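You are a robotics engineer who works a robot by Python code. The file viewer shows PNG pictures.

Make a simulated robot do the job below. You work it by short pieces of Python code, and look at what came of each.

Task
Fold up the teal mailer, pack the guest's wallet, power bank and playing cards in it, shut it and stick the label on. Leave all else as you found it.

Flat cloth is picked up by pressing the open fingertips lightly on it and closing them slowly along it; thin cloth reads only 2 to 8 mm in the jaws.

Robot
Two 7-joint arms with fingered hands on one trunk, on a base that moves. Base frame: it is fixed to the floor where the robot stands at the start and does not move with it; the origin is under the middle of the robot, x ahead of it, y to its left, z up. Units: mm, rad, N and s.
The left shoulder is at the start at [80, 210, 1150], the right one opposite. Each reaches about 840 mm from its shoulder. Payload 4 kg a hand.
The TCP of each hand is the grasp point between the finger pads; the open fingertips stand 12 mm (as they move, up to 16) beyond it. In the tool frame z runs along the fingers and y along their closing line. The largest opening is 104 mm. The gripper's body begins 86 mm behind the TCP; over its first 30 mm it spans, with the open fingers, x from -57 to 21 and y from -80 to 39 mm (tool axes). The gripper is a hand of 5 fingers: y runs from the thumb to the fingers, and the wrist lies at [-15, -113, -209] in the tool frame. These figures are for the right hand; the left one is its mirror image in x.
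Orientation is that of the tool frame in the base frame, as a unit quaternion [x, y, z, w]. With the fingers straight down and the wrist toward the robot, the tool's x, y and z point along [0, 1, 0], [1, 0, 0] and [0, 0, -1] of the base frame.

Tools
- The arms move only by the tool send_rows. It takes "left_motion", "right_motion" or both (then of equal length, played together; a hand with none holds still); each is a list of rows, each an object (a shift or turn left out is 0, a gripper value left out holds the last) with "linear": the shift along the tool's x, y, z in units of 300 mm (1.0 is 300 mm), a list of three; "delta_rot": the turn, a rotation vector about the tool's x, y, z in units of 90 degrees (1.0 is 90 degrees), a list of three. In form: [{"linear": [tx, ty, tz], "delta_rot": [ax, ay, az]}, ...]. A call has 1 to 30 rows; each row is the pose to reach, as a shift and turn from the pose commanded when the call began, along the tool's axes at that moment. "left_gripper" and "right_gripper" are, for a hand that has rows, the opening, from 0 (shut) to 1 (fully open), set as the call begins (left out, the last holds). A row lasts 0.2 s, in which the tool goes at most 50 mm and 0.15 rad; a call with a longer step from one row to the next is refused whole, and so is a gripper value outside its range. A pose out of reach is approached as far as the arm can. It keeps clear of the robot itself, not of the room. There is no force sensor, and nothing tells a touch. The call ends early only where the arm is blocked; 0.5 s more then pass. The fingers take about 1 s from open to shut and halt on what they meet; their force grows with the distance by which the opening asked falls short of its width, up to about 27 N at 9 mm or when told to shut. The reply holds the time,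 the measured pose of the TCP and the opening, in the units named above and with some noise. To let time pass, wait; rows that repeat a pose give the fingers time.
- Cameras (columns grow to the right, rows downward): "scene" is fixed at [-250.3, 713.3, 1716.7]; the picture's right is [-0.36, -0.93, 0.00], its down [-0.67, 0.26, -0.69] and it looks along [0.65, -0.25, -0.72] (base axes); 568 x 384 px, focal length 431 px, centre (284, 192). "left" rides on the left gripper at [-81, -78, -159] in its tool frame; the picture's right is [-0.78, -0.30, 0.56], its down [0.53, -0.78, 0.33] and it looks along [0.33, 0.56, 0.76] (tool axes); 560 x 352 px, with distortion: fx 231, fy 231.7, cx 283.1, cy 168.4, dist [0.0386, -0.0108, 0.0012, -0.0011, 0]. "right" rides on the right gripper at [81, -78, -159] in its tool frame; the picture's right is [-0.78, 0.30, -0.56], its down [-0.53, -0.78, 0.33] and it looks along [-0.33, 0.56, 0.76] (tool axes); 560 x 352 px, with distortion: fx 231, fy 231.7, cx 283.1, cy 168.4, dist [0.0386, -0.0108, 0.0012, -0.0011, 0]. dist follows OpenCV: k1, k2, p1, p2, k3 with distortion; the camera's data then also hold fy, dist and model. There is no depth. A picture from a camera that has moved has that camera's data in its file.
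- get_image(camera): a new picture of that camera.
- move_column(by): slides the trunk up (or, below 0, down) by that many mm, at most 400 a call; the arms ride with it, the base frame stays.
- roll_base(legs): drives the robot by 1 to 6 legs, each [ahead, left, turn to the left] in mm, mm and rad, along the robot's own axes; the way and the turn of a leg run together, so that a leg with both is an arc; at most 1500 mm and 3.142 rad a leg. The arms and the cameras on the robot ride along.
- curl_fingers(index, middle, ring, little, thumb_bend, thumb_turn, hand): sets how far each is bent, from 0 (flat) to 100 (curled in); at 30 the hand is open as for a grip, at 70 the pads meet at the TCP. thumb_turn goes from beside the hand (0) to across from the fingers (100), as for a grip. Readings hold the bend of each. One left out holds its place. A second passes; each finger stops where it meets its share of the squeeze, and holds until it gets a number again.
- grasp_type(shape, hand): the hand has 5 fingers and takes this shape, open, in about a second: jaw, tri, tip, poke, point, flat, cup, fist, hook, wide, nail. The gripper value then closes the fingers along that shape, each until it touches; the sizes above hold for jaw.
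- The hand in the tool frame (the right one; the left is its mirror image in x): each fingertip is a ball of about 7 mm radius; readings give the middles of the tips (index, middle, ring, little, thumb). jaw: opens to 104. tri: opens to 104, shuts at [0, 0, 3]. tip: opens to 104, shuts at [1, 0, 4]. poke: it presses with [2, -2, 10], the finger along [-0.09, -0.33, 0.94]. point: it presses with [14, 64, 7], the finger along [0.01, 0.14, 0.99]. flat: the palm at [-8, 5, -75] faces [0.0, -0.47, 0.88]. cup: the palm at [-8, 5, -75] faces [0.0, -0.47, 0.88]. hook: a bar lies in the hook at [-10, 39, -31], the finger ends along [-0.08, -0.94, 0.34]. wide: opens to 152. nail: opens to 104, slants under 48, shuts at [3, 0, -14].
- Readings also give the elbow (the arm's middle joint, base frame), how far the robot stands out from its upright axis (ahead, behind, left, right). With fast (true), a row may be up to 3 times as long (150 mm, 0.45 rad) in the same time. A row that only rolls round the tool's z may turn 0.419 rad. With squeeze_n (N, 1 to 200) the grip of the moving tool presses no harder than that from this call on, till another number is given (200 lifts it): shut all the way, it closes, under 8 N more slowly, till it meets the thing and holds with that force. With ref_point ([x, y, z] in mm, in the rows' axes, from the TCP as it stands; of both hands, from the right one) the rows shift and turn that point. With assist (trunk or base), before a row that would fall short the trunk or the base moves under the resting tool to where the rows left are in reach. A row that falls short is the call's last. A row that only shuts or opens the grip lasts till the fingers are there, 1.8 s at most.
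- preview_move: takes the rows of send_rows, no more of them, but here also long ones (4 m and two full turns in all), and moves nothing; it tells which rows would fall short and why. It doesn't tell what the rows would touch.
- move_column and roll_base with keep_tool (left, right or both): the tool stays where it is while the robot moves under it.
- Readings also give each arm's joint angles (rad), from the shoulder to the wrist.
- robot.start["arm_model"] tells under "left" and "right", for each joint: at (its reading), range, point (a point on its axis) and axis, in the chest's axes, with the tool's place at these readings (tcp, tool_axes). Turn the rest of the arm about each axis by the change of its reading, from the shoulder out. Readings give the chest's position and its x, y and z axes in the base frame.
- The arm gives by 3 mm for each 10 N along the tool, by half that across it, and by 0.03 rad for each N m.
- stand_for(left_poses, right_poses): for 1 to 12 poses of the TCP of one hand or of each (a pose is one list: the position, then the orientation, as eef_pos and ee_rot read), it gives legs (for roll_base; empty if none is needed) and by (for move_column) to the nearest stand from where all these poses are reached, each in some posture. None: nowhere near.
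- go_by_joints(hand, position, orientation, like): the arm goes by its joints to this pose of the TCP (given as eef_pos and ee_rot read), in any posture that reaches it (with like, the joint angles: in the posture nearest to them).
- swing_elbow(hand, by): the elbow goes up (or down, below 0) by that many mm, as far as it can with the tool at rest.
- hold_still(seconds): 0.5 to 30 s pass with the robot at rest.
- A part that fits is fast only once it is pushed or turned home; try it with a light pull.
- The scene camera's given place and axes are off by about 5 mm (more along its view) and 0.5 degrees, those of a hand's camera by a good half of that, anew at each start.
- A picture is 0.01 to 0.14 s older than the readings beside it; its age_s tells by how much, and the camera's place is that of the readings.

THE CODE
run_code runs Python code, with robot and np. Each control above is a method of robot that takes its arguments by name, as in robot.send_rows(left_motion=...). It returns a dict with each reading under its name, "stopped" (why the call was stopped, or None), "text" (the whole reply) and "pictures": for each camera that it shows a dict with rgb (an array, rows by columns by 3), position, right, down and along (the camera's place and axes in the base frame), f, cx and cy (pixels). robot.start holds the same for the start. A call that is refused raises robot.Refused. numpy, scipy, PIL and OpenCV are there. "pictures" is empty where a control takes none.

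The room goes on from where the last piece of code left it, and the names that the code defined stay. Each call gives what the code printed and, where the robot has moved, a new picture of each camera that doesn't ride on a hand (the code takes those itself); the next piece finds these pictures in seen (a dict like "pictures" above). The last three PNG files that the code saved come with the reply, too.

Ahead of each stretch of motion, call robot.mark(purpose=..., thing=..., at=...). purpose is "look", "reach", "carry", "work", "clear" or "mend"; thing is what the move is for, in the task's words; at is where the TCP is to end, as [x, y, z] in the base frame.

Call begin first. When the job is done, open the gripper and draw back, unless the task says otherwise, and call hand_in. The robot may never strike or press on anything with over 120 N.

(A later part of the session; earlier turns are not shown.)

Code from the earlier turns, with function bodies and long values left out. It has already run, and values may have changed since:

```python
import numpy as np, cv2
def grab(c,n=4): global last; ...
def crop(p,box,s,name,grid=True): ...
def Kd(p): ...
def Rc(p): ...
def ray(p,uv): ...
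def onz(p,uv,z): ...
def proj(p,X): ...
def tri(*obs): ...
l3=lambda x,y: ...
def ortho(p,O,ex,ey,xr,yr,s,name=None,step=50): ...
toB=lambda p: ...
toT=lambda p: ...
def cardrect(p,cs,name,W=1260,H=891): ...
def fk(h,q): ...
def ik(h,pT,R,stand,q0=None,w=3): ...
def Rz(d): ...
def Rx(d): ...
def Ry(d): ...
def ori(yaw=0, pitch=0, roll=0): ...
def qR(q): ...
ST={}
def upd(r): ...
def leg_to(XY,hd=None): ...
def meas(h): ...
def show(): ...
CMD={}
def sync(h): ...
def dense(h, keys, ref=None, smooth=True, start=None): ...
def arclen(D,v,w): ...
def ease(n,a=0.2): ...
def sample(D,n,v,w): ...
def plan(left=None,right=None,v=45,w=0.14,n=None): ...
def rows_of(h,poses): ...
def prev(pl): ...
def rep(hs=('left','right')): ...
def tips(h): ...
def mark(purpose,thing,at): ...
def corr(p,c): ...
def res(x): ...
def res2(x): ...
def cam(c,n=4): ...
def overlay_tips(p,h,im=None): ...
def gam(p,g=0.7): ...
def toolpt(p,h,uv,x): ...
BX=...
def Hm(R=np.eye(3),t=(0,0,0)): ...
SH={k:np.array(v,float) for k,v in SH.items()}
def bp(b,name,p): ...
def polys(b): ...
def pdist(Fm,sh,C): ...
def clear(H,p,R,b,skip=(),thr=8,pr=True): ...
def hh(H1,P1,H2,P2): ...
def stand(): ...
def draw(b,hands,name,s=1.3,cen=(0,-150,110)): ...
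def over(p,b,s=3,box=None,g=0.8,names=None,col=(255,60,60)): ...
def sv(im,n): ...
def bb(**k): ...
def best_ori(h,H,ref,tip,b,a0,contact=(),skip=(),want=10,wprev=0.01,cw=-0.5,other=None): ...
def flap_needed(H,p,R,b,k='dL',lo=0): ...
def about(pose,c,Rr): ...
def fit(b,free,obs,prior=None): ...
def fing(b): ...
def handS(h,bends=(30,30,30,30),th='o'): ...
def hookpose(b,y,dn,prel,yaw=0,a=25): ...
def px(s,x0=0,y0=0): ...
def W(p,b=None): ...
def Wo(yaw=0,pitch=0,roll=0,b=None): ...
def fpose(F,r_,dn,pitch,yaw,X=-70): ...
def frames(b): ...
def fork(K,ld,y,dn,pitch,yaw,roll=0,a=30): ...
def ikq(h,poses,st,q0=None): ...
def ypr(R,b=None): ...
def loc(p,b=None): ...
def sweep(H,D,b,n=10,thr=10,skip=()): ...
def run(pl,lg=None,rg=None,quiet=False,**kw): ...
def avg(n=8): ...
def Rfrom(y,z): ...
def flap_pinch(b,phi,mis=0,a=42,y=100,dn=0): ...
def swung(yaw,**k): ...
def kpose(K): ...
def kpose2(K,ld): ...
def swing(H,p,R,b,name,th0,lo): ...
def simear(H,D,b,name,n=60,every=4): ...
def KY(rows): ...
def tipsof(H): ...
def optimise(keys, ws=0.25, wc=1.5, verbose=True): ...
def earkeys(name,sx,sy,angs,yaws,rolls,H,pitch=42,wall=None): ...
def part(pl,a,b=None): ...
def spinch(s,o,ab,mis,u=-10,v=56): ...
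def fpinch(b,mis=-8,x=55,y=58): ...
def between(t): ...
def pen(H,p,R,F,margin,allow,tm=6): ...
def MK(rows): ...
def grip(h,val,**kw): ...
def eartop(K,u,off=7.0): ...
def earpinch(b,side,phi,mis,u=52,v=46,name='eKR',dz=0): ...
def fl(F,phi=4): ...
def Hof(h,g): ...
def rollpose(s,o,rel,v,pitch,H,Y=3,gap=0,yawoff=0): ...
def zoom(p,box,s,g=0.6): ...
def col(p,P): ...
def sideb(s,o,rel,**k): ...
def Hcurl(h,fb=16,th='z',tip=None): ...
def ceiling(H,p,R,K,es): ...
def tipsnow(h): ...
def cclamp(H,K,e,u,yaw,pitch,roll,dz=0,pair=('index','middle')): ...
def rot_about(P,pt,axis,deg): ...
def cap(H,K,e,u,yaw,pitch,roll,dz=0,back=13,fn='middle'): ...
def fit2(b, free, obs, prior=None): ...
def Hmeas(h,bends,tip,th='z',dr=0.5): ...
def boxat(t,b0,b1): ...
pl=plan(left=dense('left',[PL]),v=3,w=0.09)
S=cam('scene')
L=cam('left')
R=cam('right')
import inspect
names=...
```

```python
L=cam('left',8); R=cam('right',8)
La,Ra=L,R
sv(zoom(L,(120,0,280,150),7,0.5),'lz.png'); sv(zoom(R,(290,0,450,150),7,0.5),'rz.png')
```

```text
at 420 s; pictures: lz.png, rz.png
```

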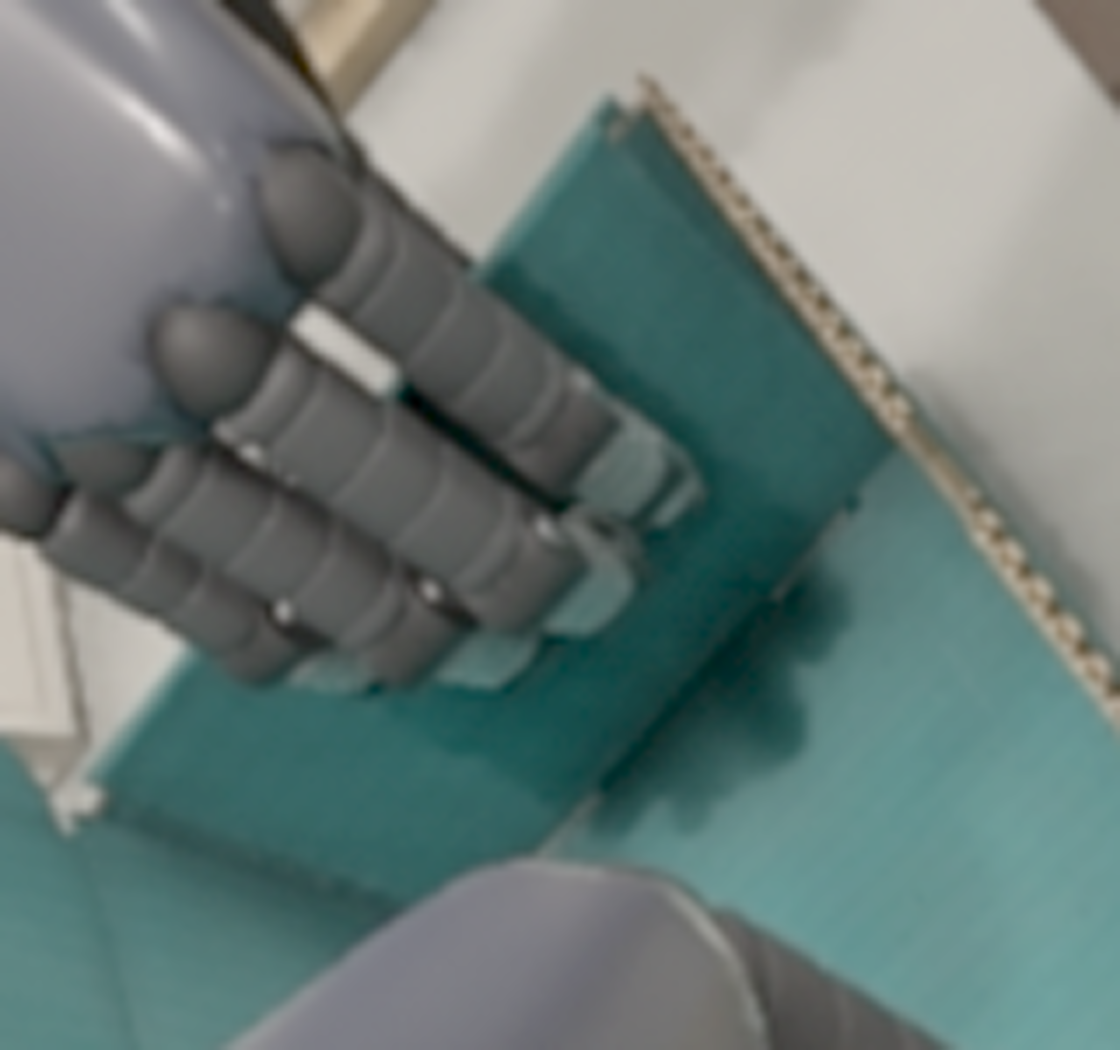

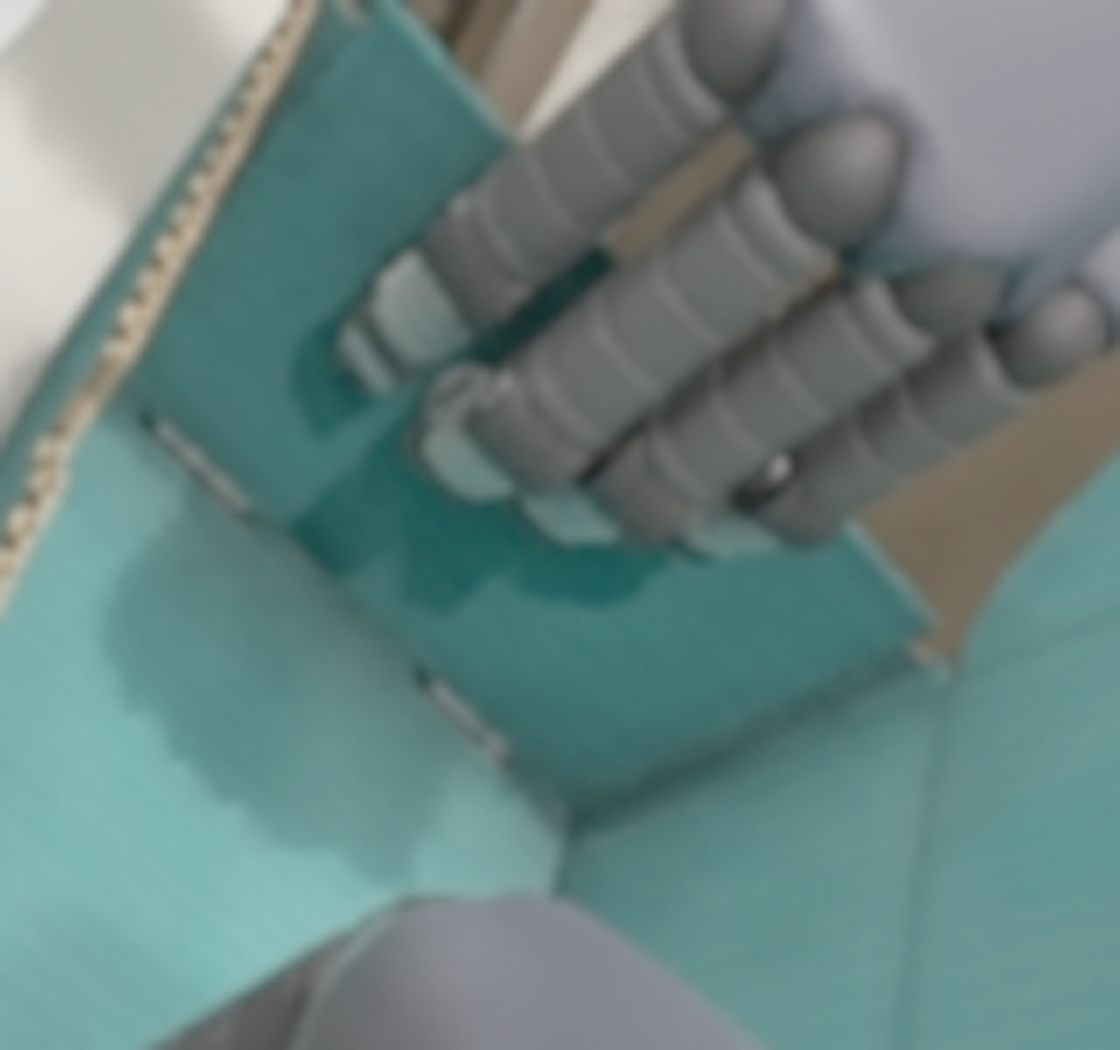

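```python
mark('clear','mailer side walls',meas('right')[0])
r=robot.send_rows(left_motion=[{"linear":[0,0,0]}],right_motion=[{"linear":[0,0,0]}],left_gripper=0.3,right_gripper=0.3)
upd(r); print(r['text'][:600])
rep()
L=cam('left',8); R=cam('right',8); S=cam('scene')
sv(zoom(L,(120,0,280,150),7,0.5),'lz.png'); sv(zoom(R,(290,0,450,150),7,0.5),'rz.png')
sv(over(S,BX,4,(60,100,360,384)),'s4.png')
```

```text
t: 422.5
left_eef_pos: [284.0, 835.8, 892.4]
left_ee_rot: [0.98, 0.188, -0.012, -0.068]
left_width: 31.5
left_shape: jaw
left_bend: [58.0, 58.0, 59.0, 58.0, 58.0, 100.0]
left_fingertips: [[-6.2, 22.7, 3.9], [11.0, 22.5, 3.8], [27.0, 23.2, 0.5], [42.9, 25.2, -12.3], [0.3, -23.2, 3.3]]
left_joint angles: [0.323, 0.965, -0.447, 0.967, 0.904, -1.817, -1.424]
left_elbow: [-4.6, 822.3, 1010.9]
right_eef_pos: [391.3, 635.1, 880.0]
right_ee_rot: [-0.247, 0.967, -0.057, 0.017]
right_width: 31.5
right_shape: jaw
right_bend: [58.0, 58.0, 58.0, 59.0, 57.0, 100.0]
right_fingertips: [[6.7, 22.6, 4.0], [-10.
left at [-177.3 -112.3   51.1] err [1.8 1.1 0.3] rot err deg [ 0.1 -0.1  0. ] w 31.5 elb [-283.4 -381.   169.6] q [0.32, 0.96, -0.45, 0.97, 0.9, -1.82, -1.42]
right at [ 49.8 -96.7  38.7] err [-0.3  0.3 -2.3] rot err deg [ 0.3  0.2 -0. ] w 31.5 elb [ 233.1 -355.9  184.1] q [0.02, 1.01, -0.45, 0.82, 0.89, -1.62, -1.26]
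at 423 s; pictures: scene, lz.png, rz.png, s4.png
```

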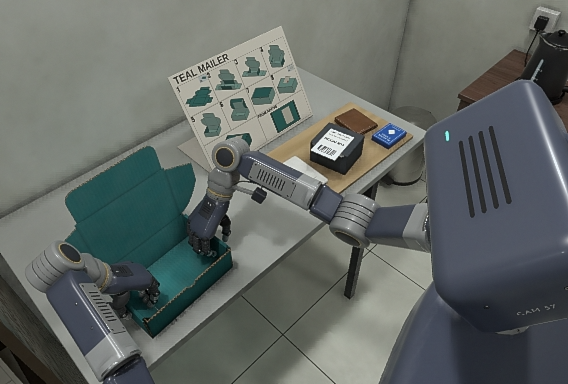

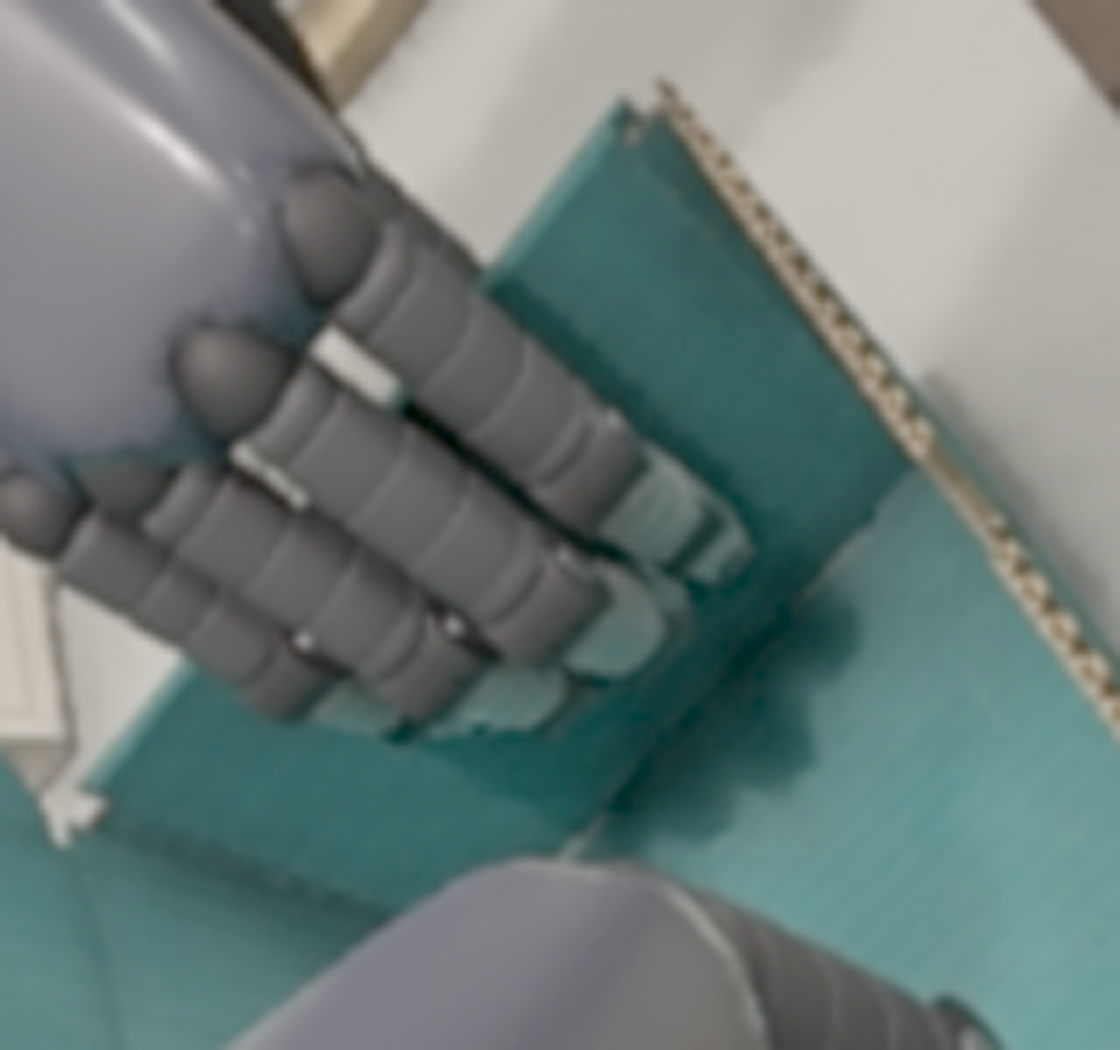

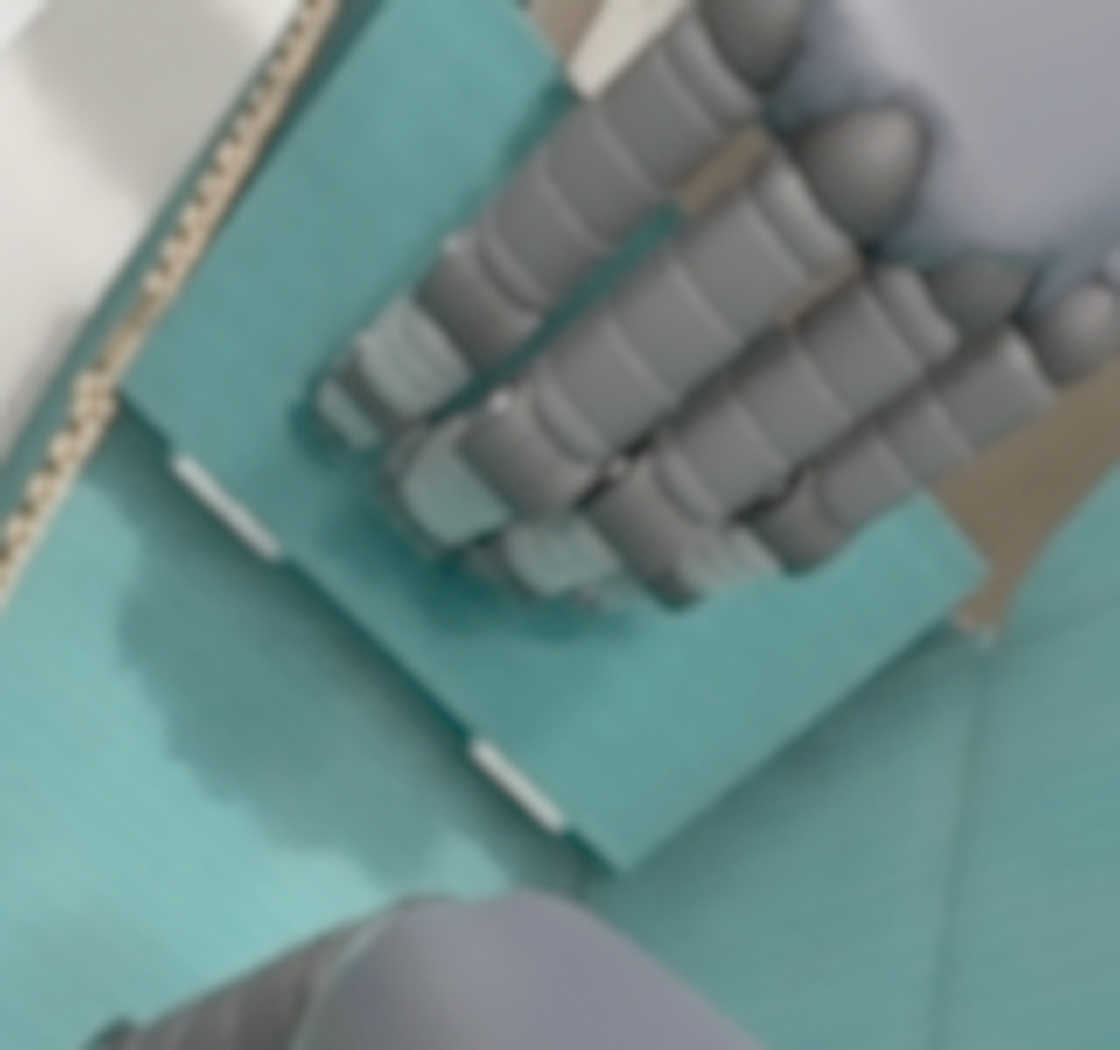

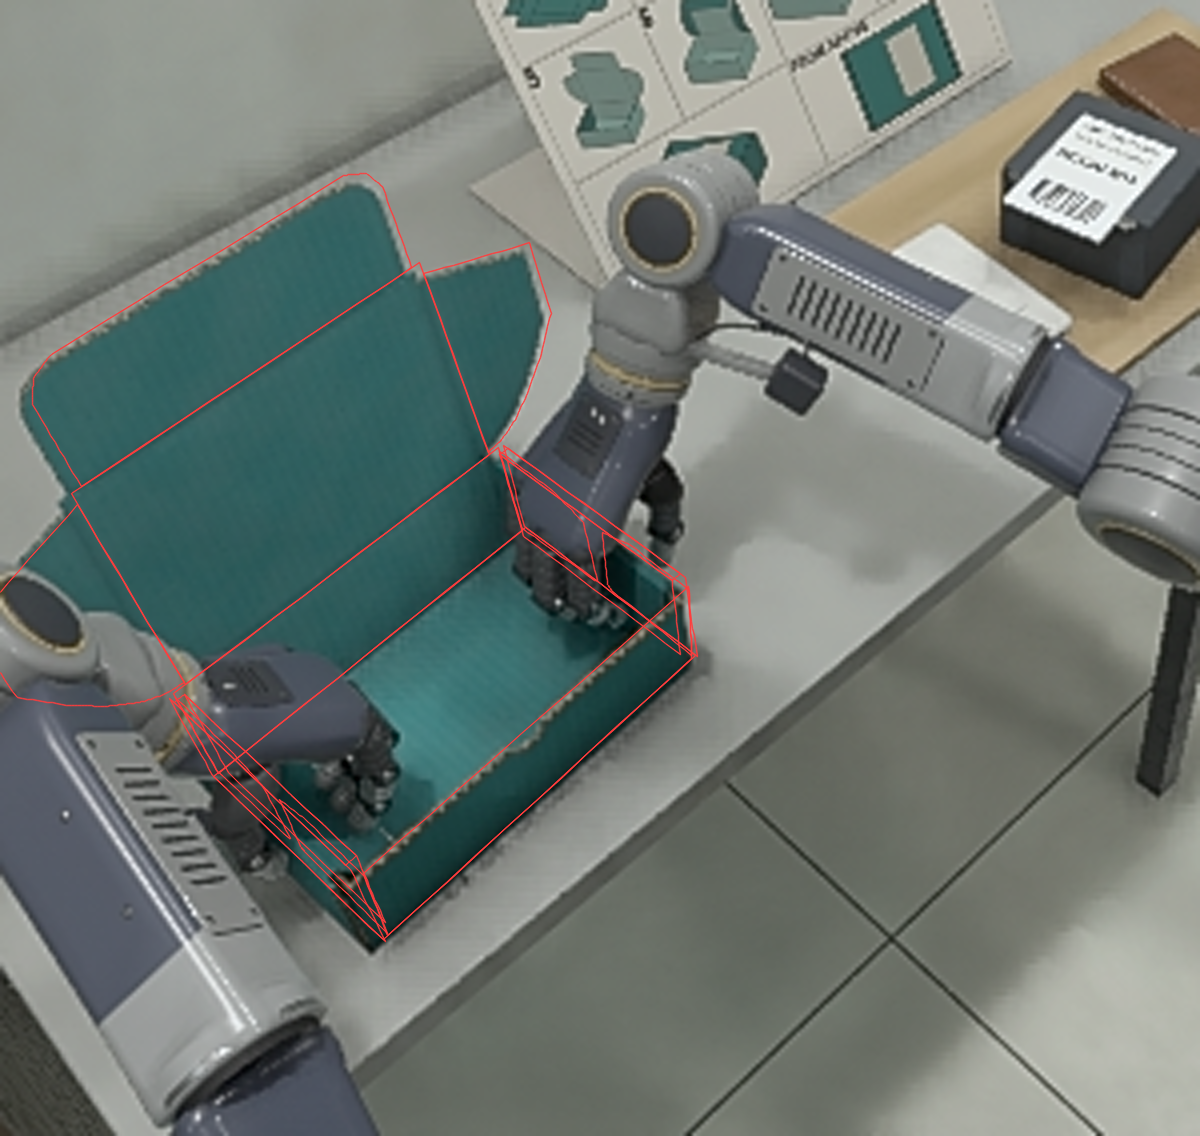

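```python
p,Rm=CMD['left'] if isinstance(CMD['left'],tuple) else (None,None)
print(CMD['left'])
mark('mend','mailer left inner wall',meas('left')[0])
grip('left',0.0)
rep(('left',)); print(tips('left'))
R=cam('right',6); L=cam('left',4)
sv(zoom(R,(290,0,450,150),7,0.5),'rz.png'); sv(over(L,BX,2),'l2.png')
```

```text
(array([-179.1, -113.4,   50.8]), array([[ 0. ,  1. , -0.1],
       [ 1. , -0. ,  0. ],
       [-0. , -0.1, -1. ]]))
left width 26.7 [63.0, 64.0, 62.0, 62.0, 64.0, 100.0]
left at [-177.9 -112.3   50.7] err [ 1.3  1.1 -0.1] rot err deg [ 0.1 -0.1  0. ] w 26.7 elb [-283.4 -381.   169.6] q [0.32, 0.96, -0.45, 0.97, 0.9, -1.82, -1.43]
[[-160.4 -117.9   45.8]
 [-161.1 -102.3   46.7]
 [-158.7  -86.    48.1]
 [-154.1  -72.3   59.5]
 [-184.7 -112.9   52.7]]
at 423 s; pictures: scene, rz.png, l2.png
```

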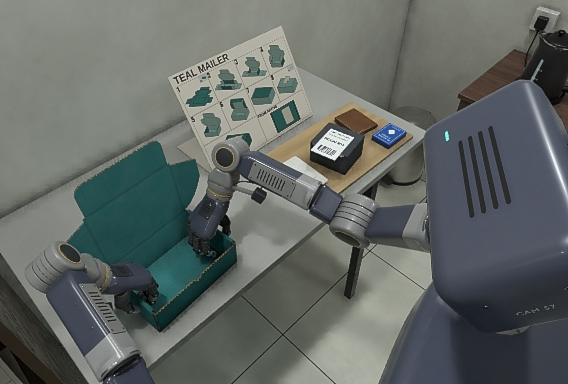

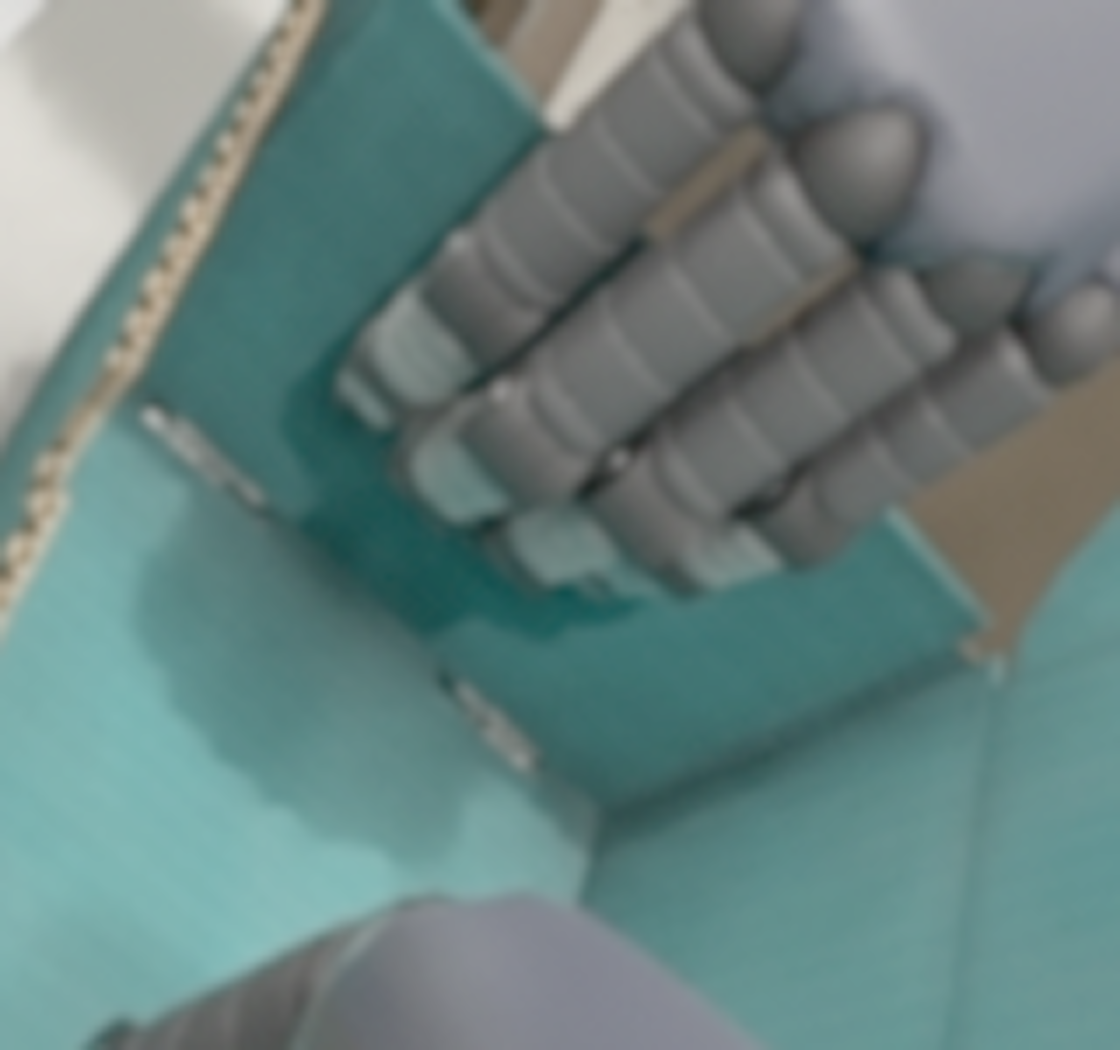

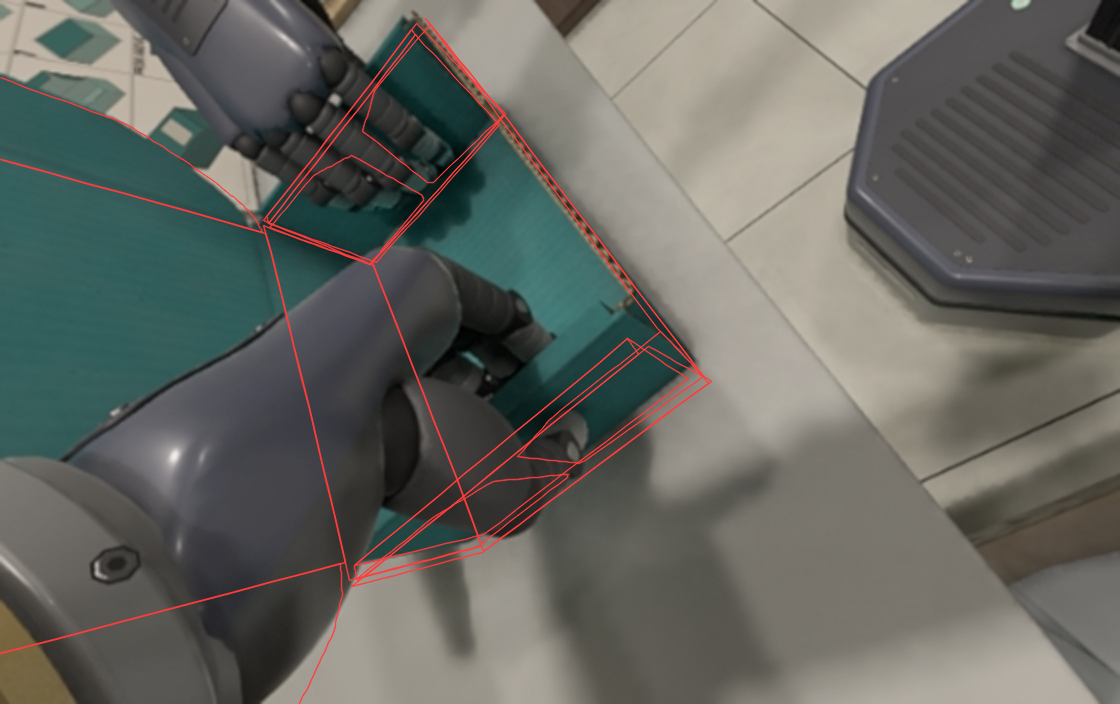

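```python
print(tipsnow('left')); rep()
print(ST['left'].keys() if isinstance(ST.get('left'),dict) else ST.keys())
R=cam('right',8); L=cam('left',4); S=cam('scene',6)
sv(zoom(R,(300,45,390,120),12,0.5),'rz.png'); sv(over(L,BX,2),'l2.png'); sv(over(S,BX,4,(60,100,360,384)),'s4.png')
```

```text
(array([[-162. , -119.1,   46.7],
       [-163.5, -103.1,   46.7],
       [-159.3,  -86.4,   48.7],
       [-155. ,  -71.9,   60.7],
       [-181.4, -113.7,   53.7]]), array([[ -5. ,  17.8,   1.6],
       [ 11. ,  15.6,   2. ],
       [ 27.9,  18.8,  -0.5],
       [ 42.6,  20.7, -12.9],
       [ -0.4,  -2.7,  -2.6]]))
left at [-177.9 -112.3   50.7] err [ 1.3  1.1 -0.1] rot err deg [ 0.1 -0.1  0. ] w 26.7 elb [-283.4 -381.   169.6] q [0.32, 0.96, -0.45, 0.97, 0.9, -1.82, -1.43]
right at [ 49.4 -96.8  38.5] err [-0.6  0.2 -2.5] rot err deg [ 0.3  0.2 -0. ] w 31.5 elb [ 233.1 -355.9  184.1] q [0.02, 1.01, -0.45, 0.82, 0.89, -1.62, -1.26]
dict_keys(['stopped', 't', 'left_eef_pos', 'left_ee_rot', 'left_width', 'left_shape', 'left_bend', 'left_fingertips', 'left_joint angles', 'left_elbow', 'right_eef_pos', 'right_ee_rot', 'right_width', 'right_shape', 'right_bend', 'right_fingertips', 'right_joint angles', 'right_elbow', 'trunk travel left (down, up)', 'robot x, y, heading', 'stands out', 'chest position', 'chest axes', 'arm_model', "left joints allow a turn about the tool's z of", "right joints allow a turn about the tool's z of", 'cut short'])
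at 423 s; pictures: scene, rz.png, l2.png, s4.png
```

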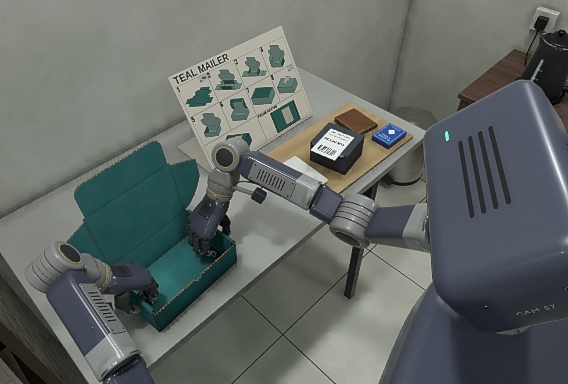

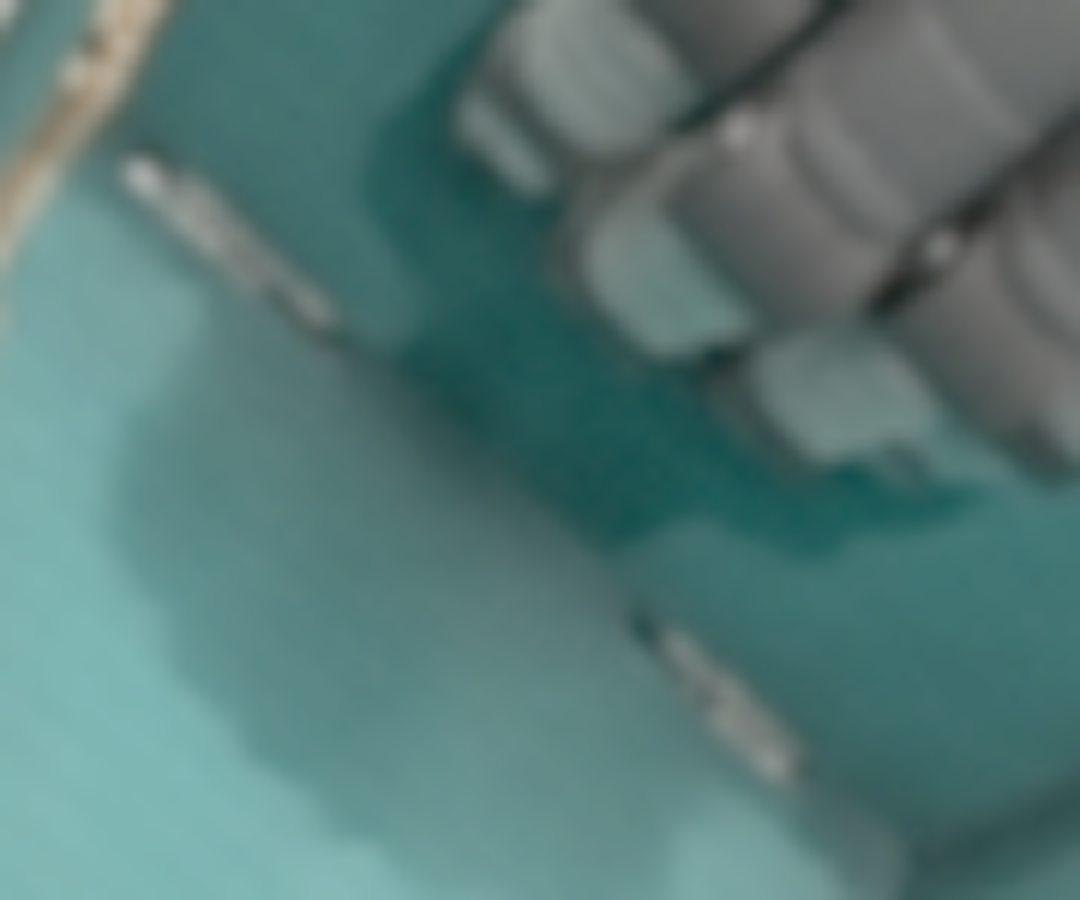

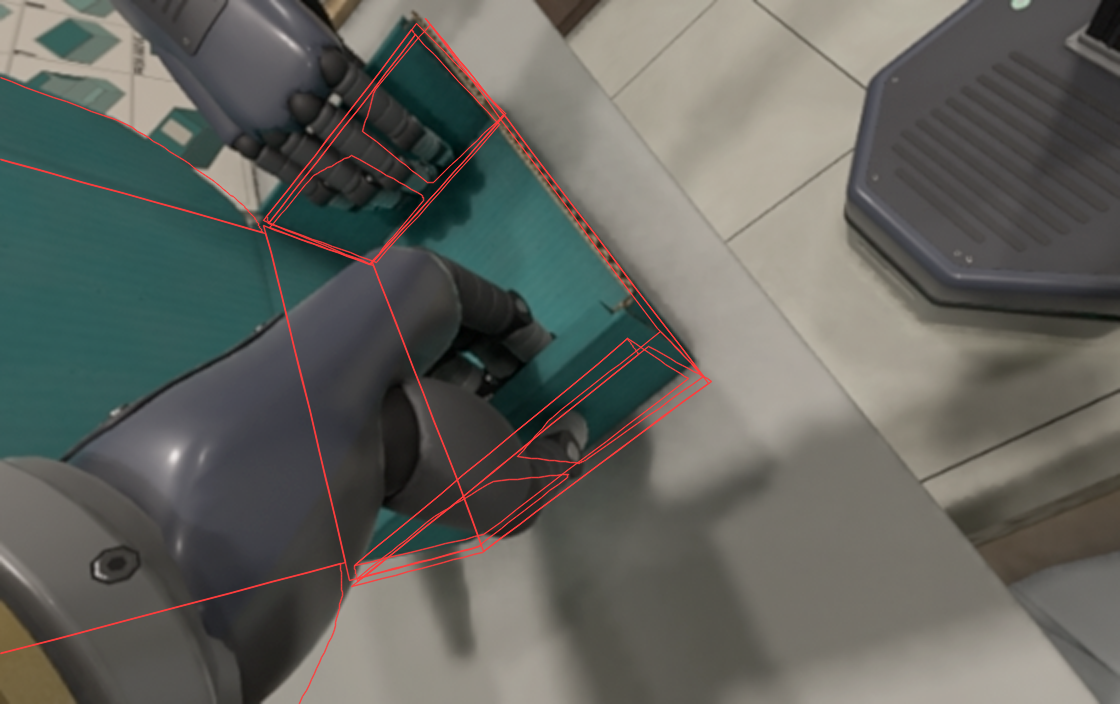

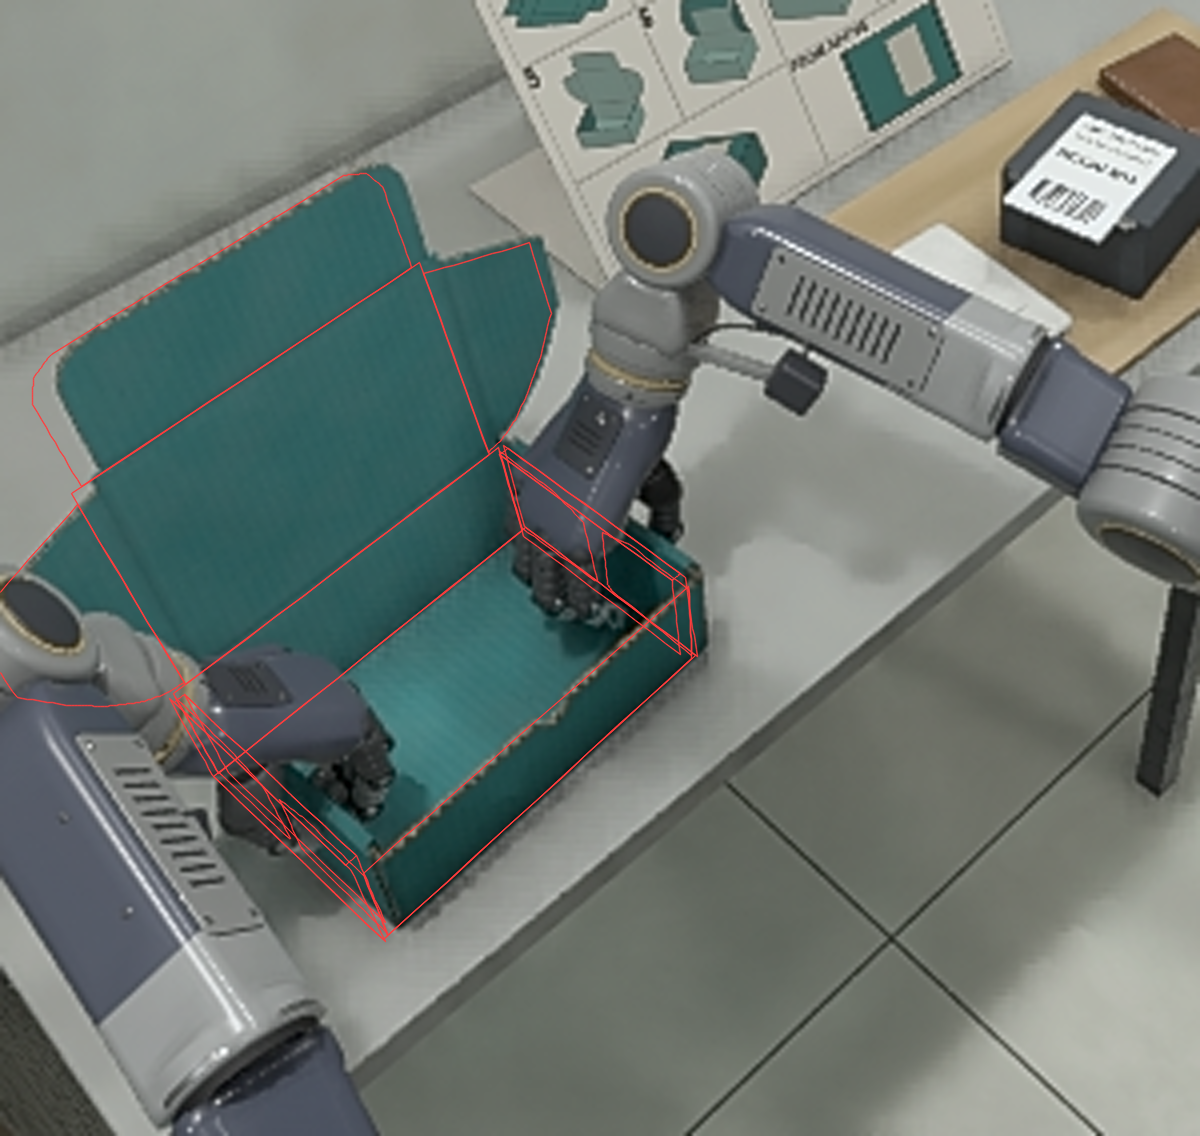

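```python
p0,R0_=CMD['left']
p1=p0+np.array([0,0,-13.])
mark('work','mailer left inner wall',p1)
pl=plan(left=[(p1,R0_)],n=4)
run(pl)
print(tips('left'))
R=cam('right',8); L=cam('left',4)
sv(zoom(R,(300,45,390,120),12,0.5),'rz.png'); sv(over(L,BX,2),'l2.png')
```

```text
Traceback (most recent call last):
  File "code198", line 4, in <module>
    pl=plan(left=[(p1,R0_)],n=4)
  File "code10", line 48, in plan
    L=max(arclen(D,v,w)[-1] for D in Ds.values()); m=max(1,int(np.ceil(L)))
  File "code10", line 48, in <genexpr>
    L=max(arclen(D,v,w)[-1] for D in Ds.values()); m=max(1,int(np.ceil(L)))
          ~~~~~~^^^^^^^
  File "code10", line 36, in arclen
    P_,R_=D; dp=np.linalg.norm(np.diff(P_,axis=0),axis=1)/v
    ^^^^^
ValueError: not enough values to unpack (expected 2, got 1)
at 423 s; pictures: none, as the robot has not moved
```

```python
pl=plan(left=dense('left',[(p1,R0_)]),n=4)
print(type(pl), pl.keys() if isinstance(pl,dict) else len(pl)); print([np.round(x[0],1) for x in pl['left']])
assert len(pl['left'])==4 and abs(pl['left'][-1][0][2]-p1[2])<0.1
run(pl)
print(tips('left'))
R=cam('right',8); L=cam('left',4)
sv(zoom(R,(300,45,390,120),12,0.5),'rz.png'); sv(over(L,BX,2),'l2.png')
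```

```text
<class 'dict'> dict_keys(['left'])
[array([-179.1, -113.4,   47.9]), array([-179.1, -113.4,   44.2]), array([-179.1, -113.4,   40.5]), array([-179.1, -113.4,   37.8])]
left at [-175.7 -112.2   45.4] err [3.4 1.2 7.6] rot err deg [ 0.4 -0.2  0. ] w 14.5 elb [-281.1 -380.7  168.2] q [0.32, 0.96, -0.45, 0.96, 0.9, -1.8, -1.44]
[[-164.6 -119.5   40.9]
 [-164.7 -102.5   42.1]
 [-165.6  -85.9   45.3]
 [-160.3  -70.8   57.2]
 [-182.3 -113.7   47. ]]
at 425 s; pictures: scene, rz.png, l2.png
```

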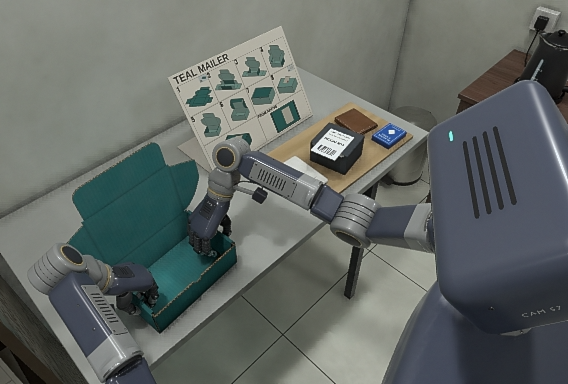

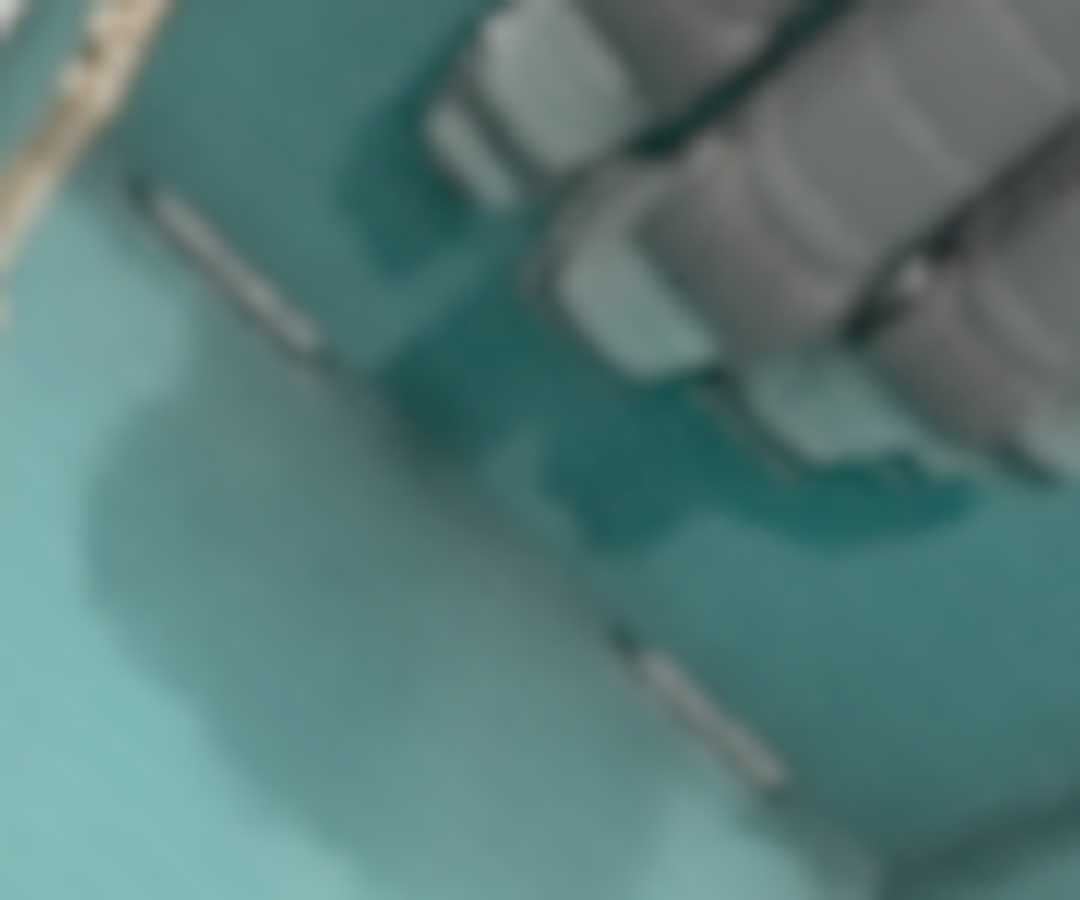

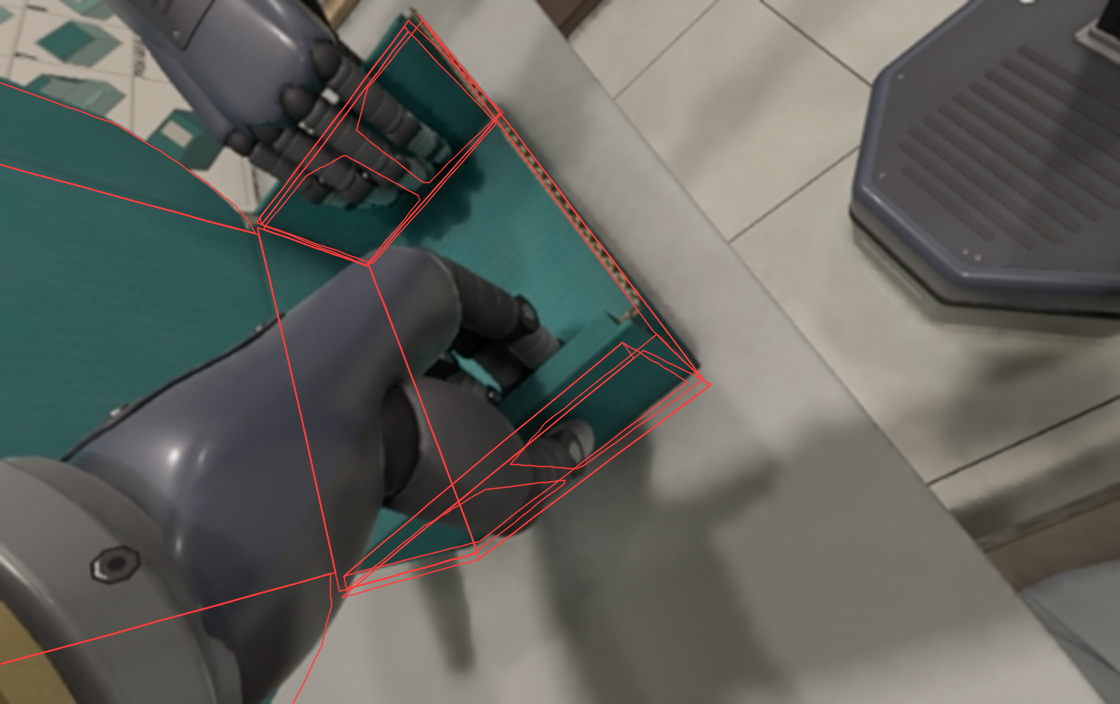

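```python
from PIL import Image
R=cam('right',12); L=cam('left',12)
a=zoom(Ra,(300,45,380,120),7,0.5); b=zoom(R,(300,45,380,120),7,0.5); c=zoom(La,(180,55,260,130),7,0.4); d=zoom(L,(180,55,260,130),7,0.4)
sv(np.vstack([np.hstack([a,b]),np.hstack([c,d])]),'cmp.png')
sv(np.hstack([zoom(La,(280,130,360,200),8,0.5),zoom(L,(280,130,360,200),8,0.5)]),'cmp2.png')
sv(np.hstack([zoom(Ra,(205,140,300,210),7,0.5),zoom(R,(205,140,300,210),7,0.5)]),'cmp3.png')
```

```text
at 425 s; pictures: cmp.png, cmp2.png, cmp3.png
```

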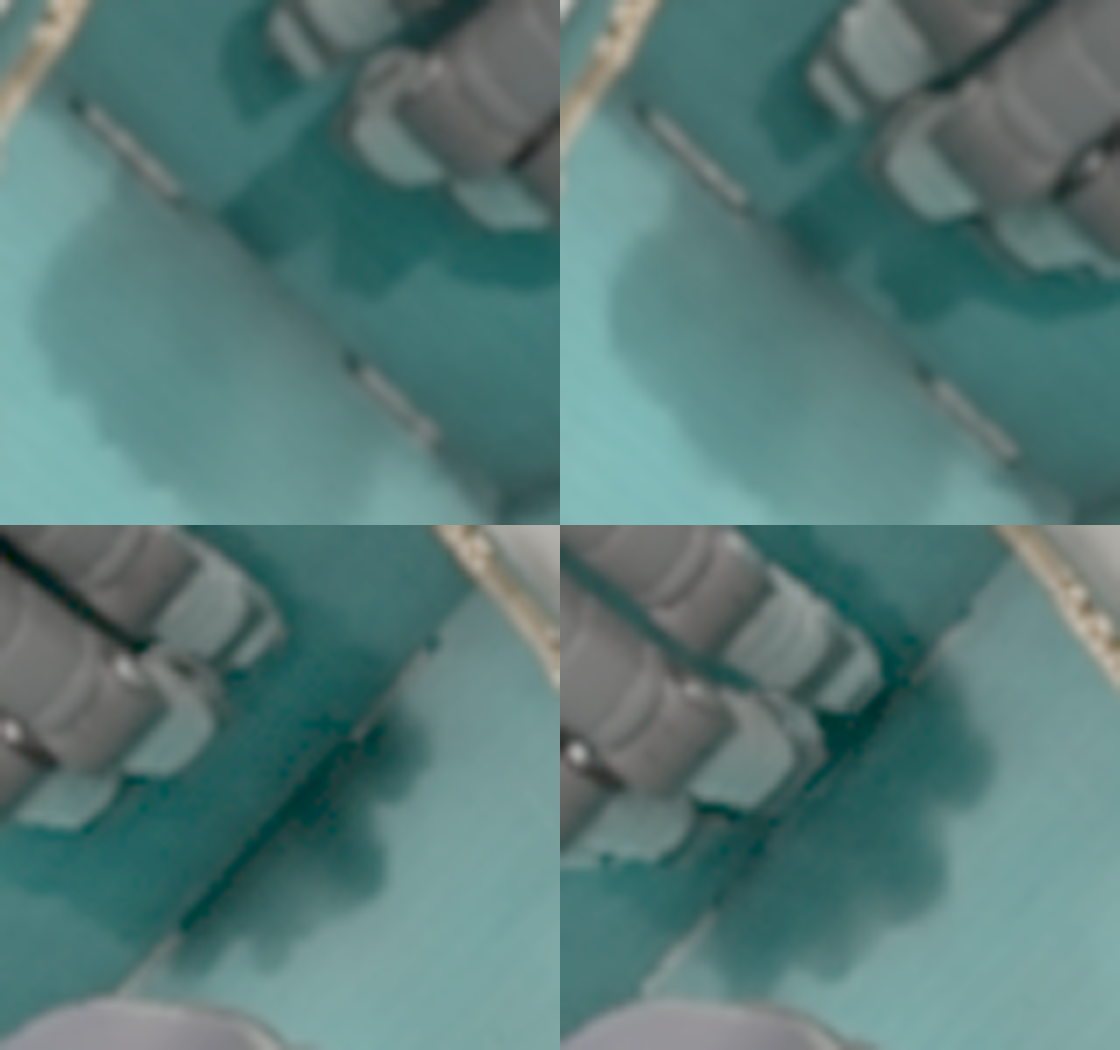

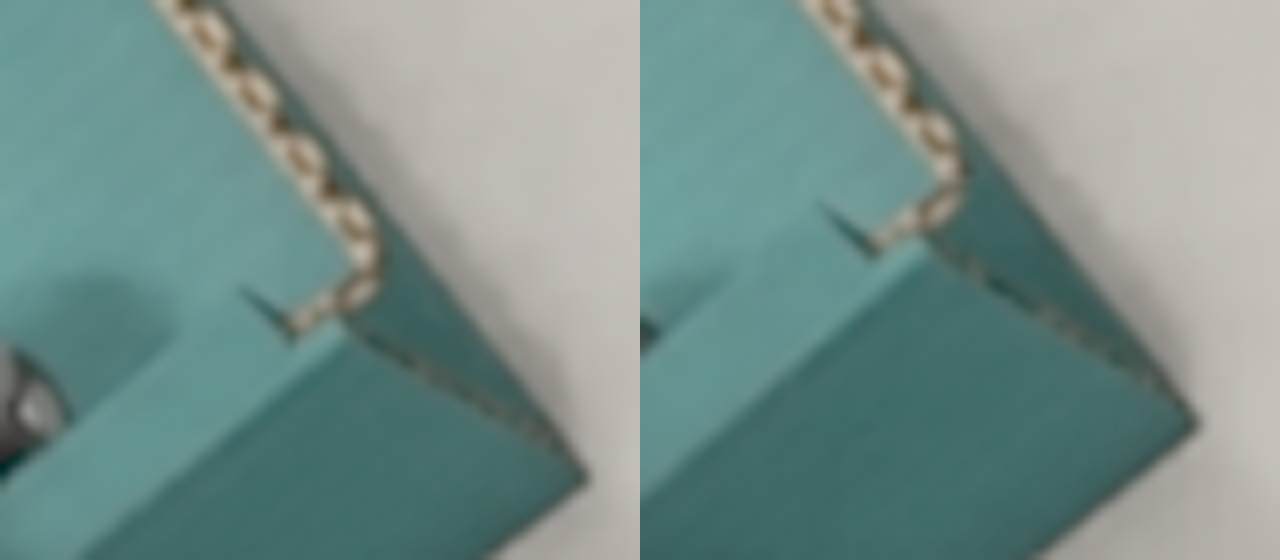

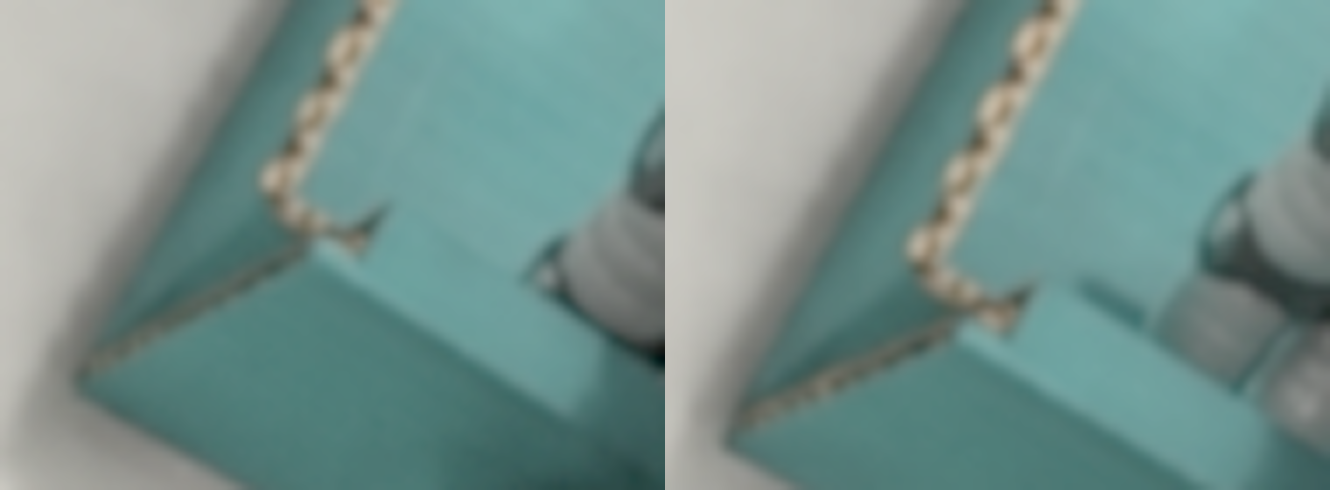

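```python
p0,R0_=CMD['left']
p1=p0+np.array([0,0,-9.])
mark('work','mailer left inner wall',p1)
pl=plan(left=dense('left',[(p1,R0_)]),n=3)
run(pl)
print(tips('left'))
R=cam('right',10); L=cam('left',6)
sv(zoom(R,(300,45,390,120),12,0.5),'rz.png'); sv(zoom(L,(250,120,370,240),8,0.5),'lz.png')
```

```text
left at [-175.7 -112.4   46. ] err [ 3.4  1.  17.2] rot err deg [ 1.  -0.5 -0.3] w 14.0 elb [-281.1 -380.7  168.2] q [0.32, 0.96, -0.44, 0.94, 0.9, -1.78, -1.45]
[[-164.6 -119.7   41.5]
 [-165.8 -102.7   42.8]
 [-165.5  -86.1   47.2]
 [-160.2  -71.2   58.3]
 [-182.3 -113.9   47.5]]
at 426 s; pictures: scene, rz.png, lz.png
```

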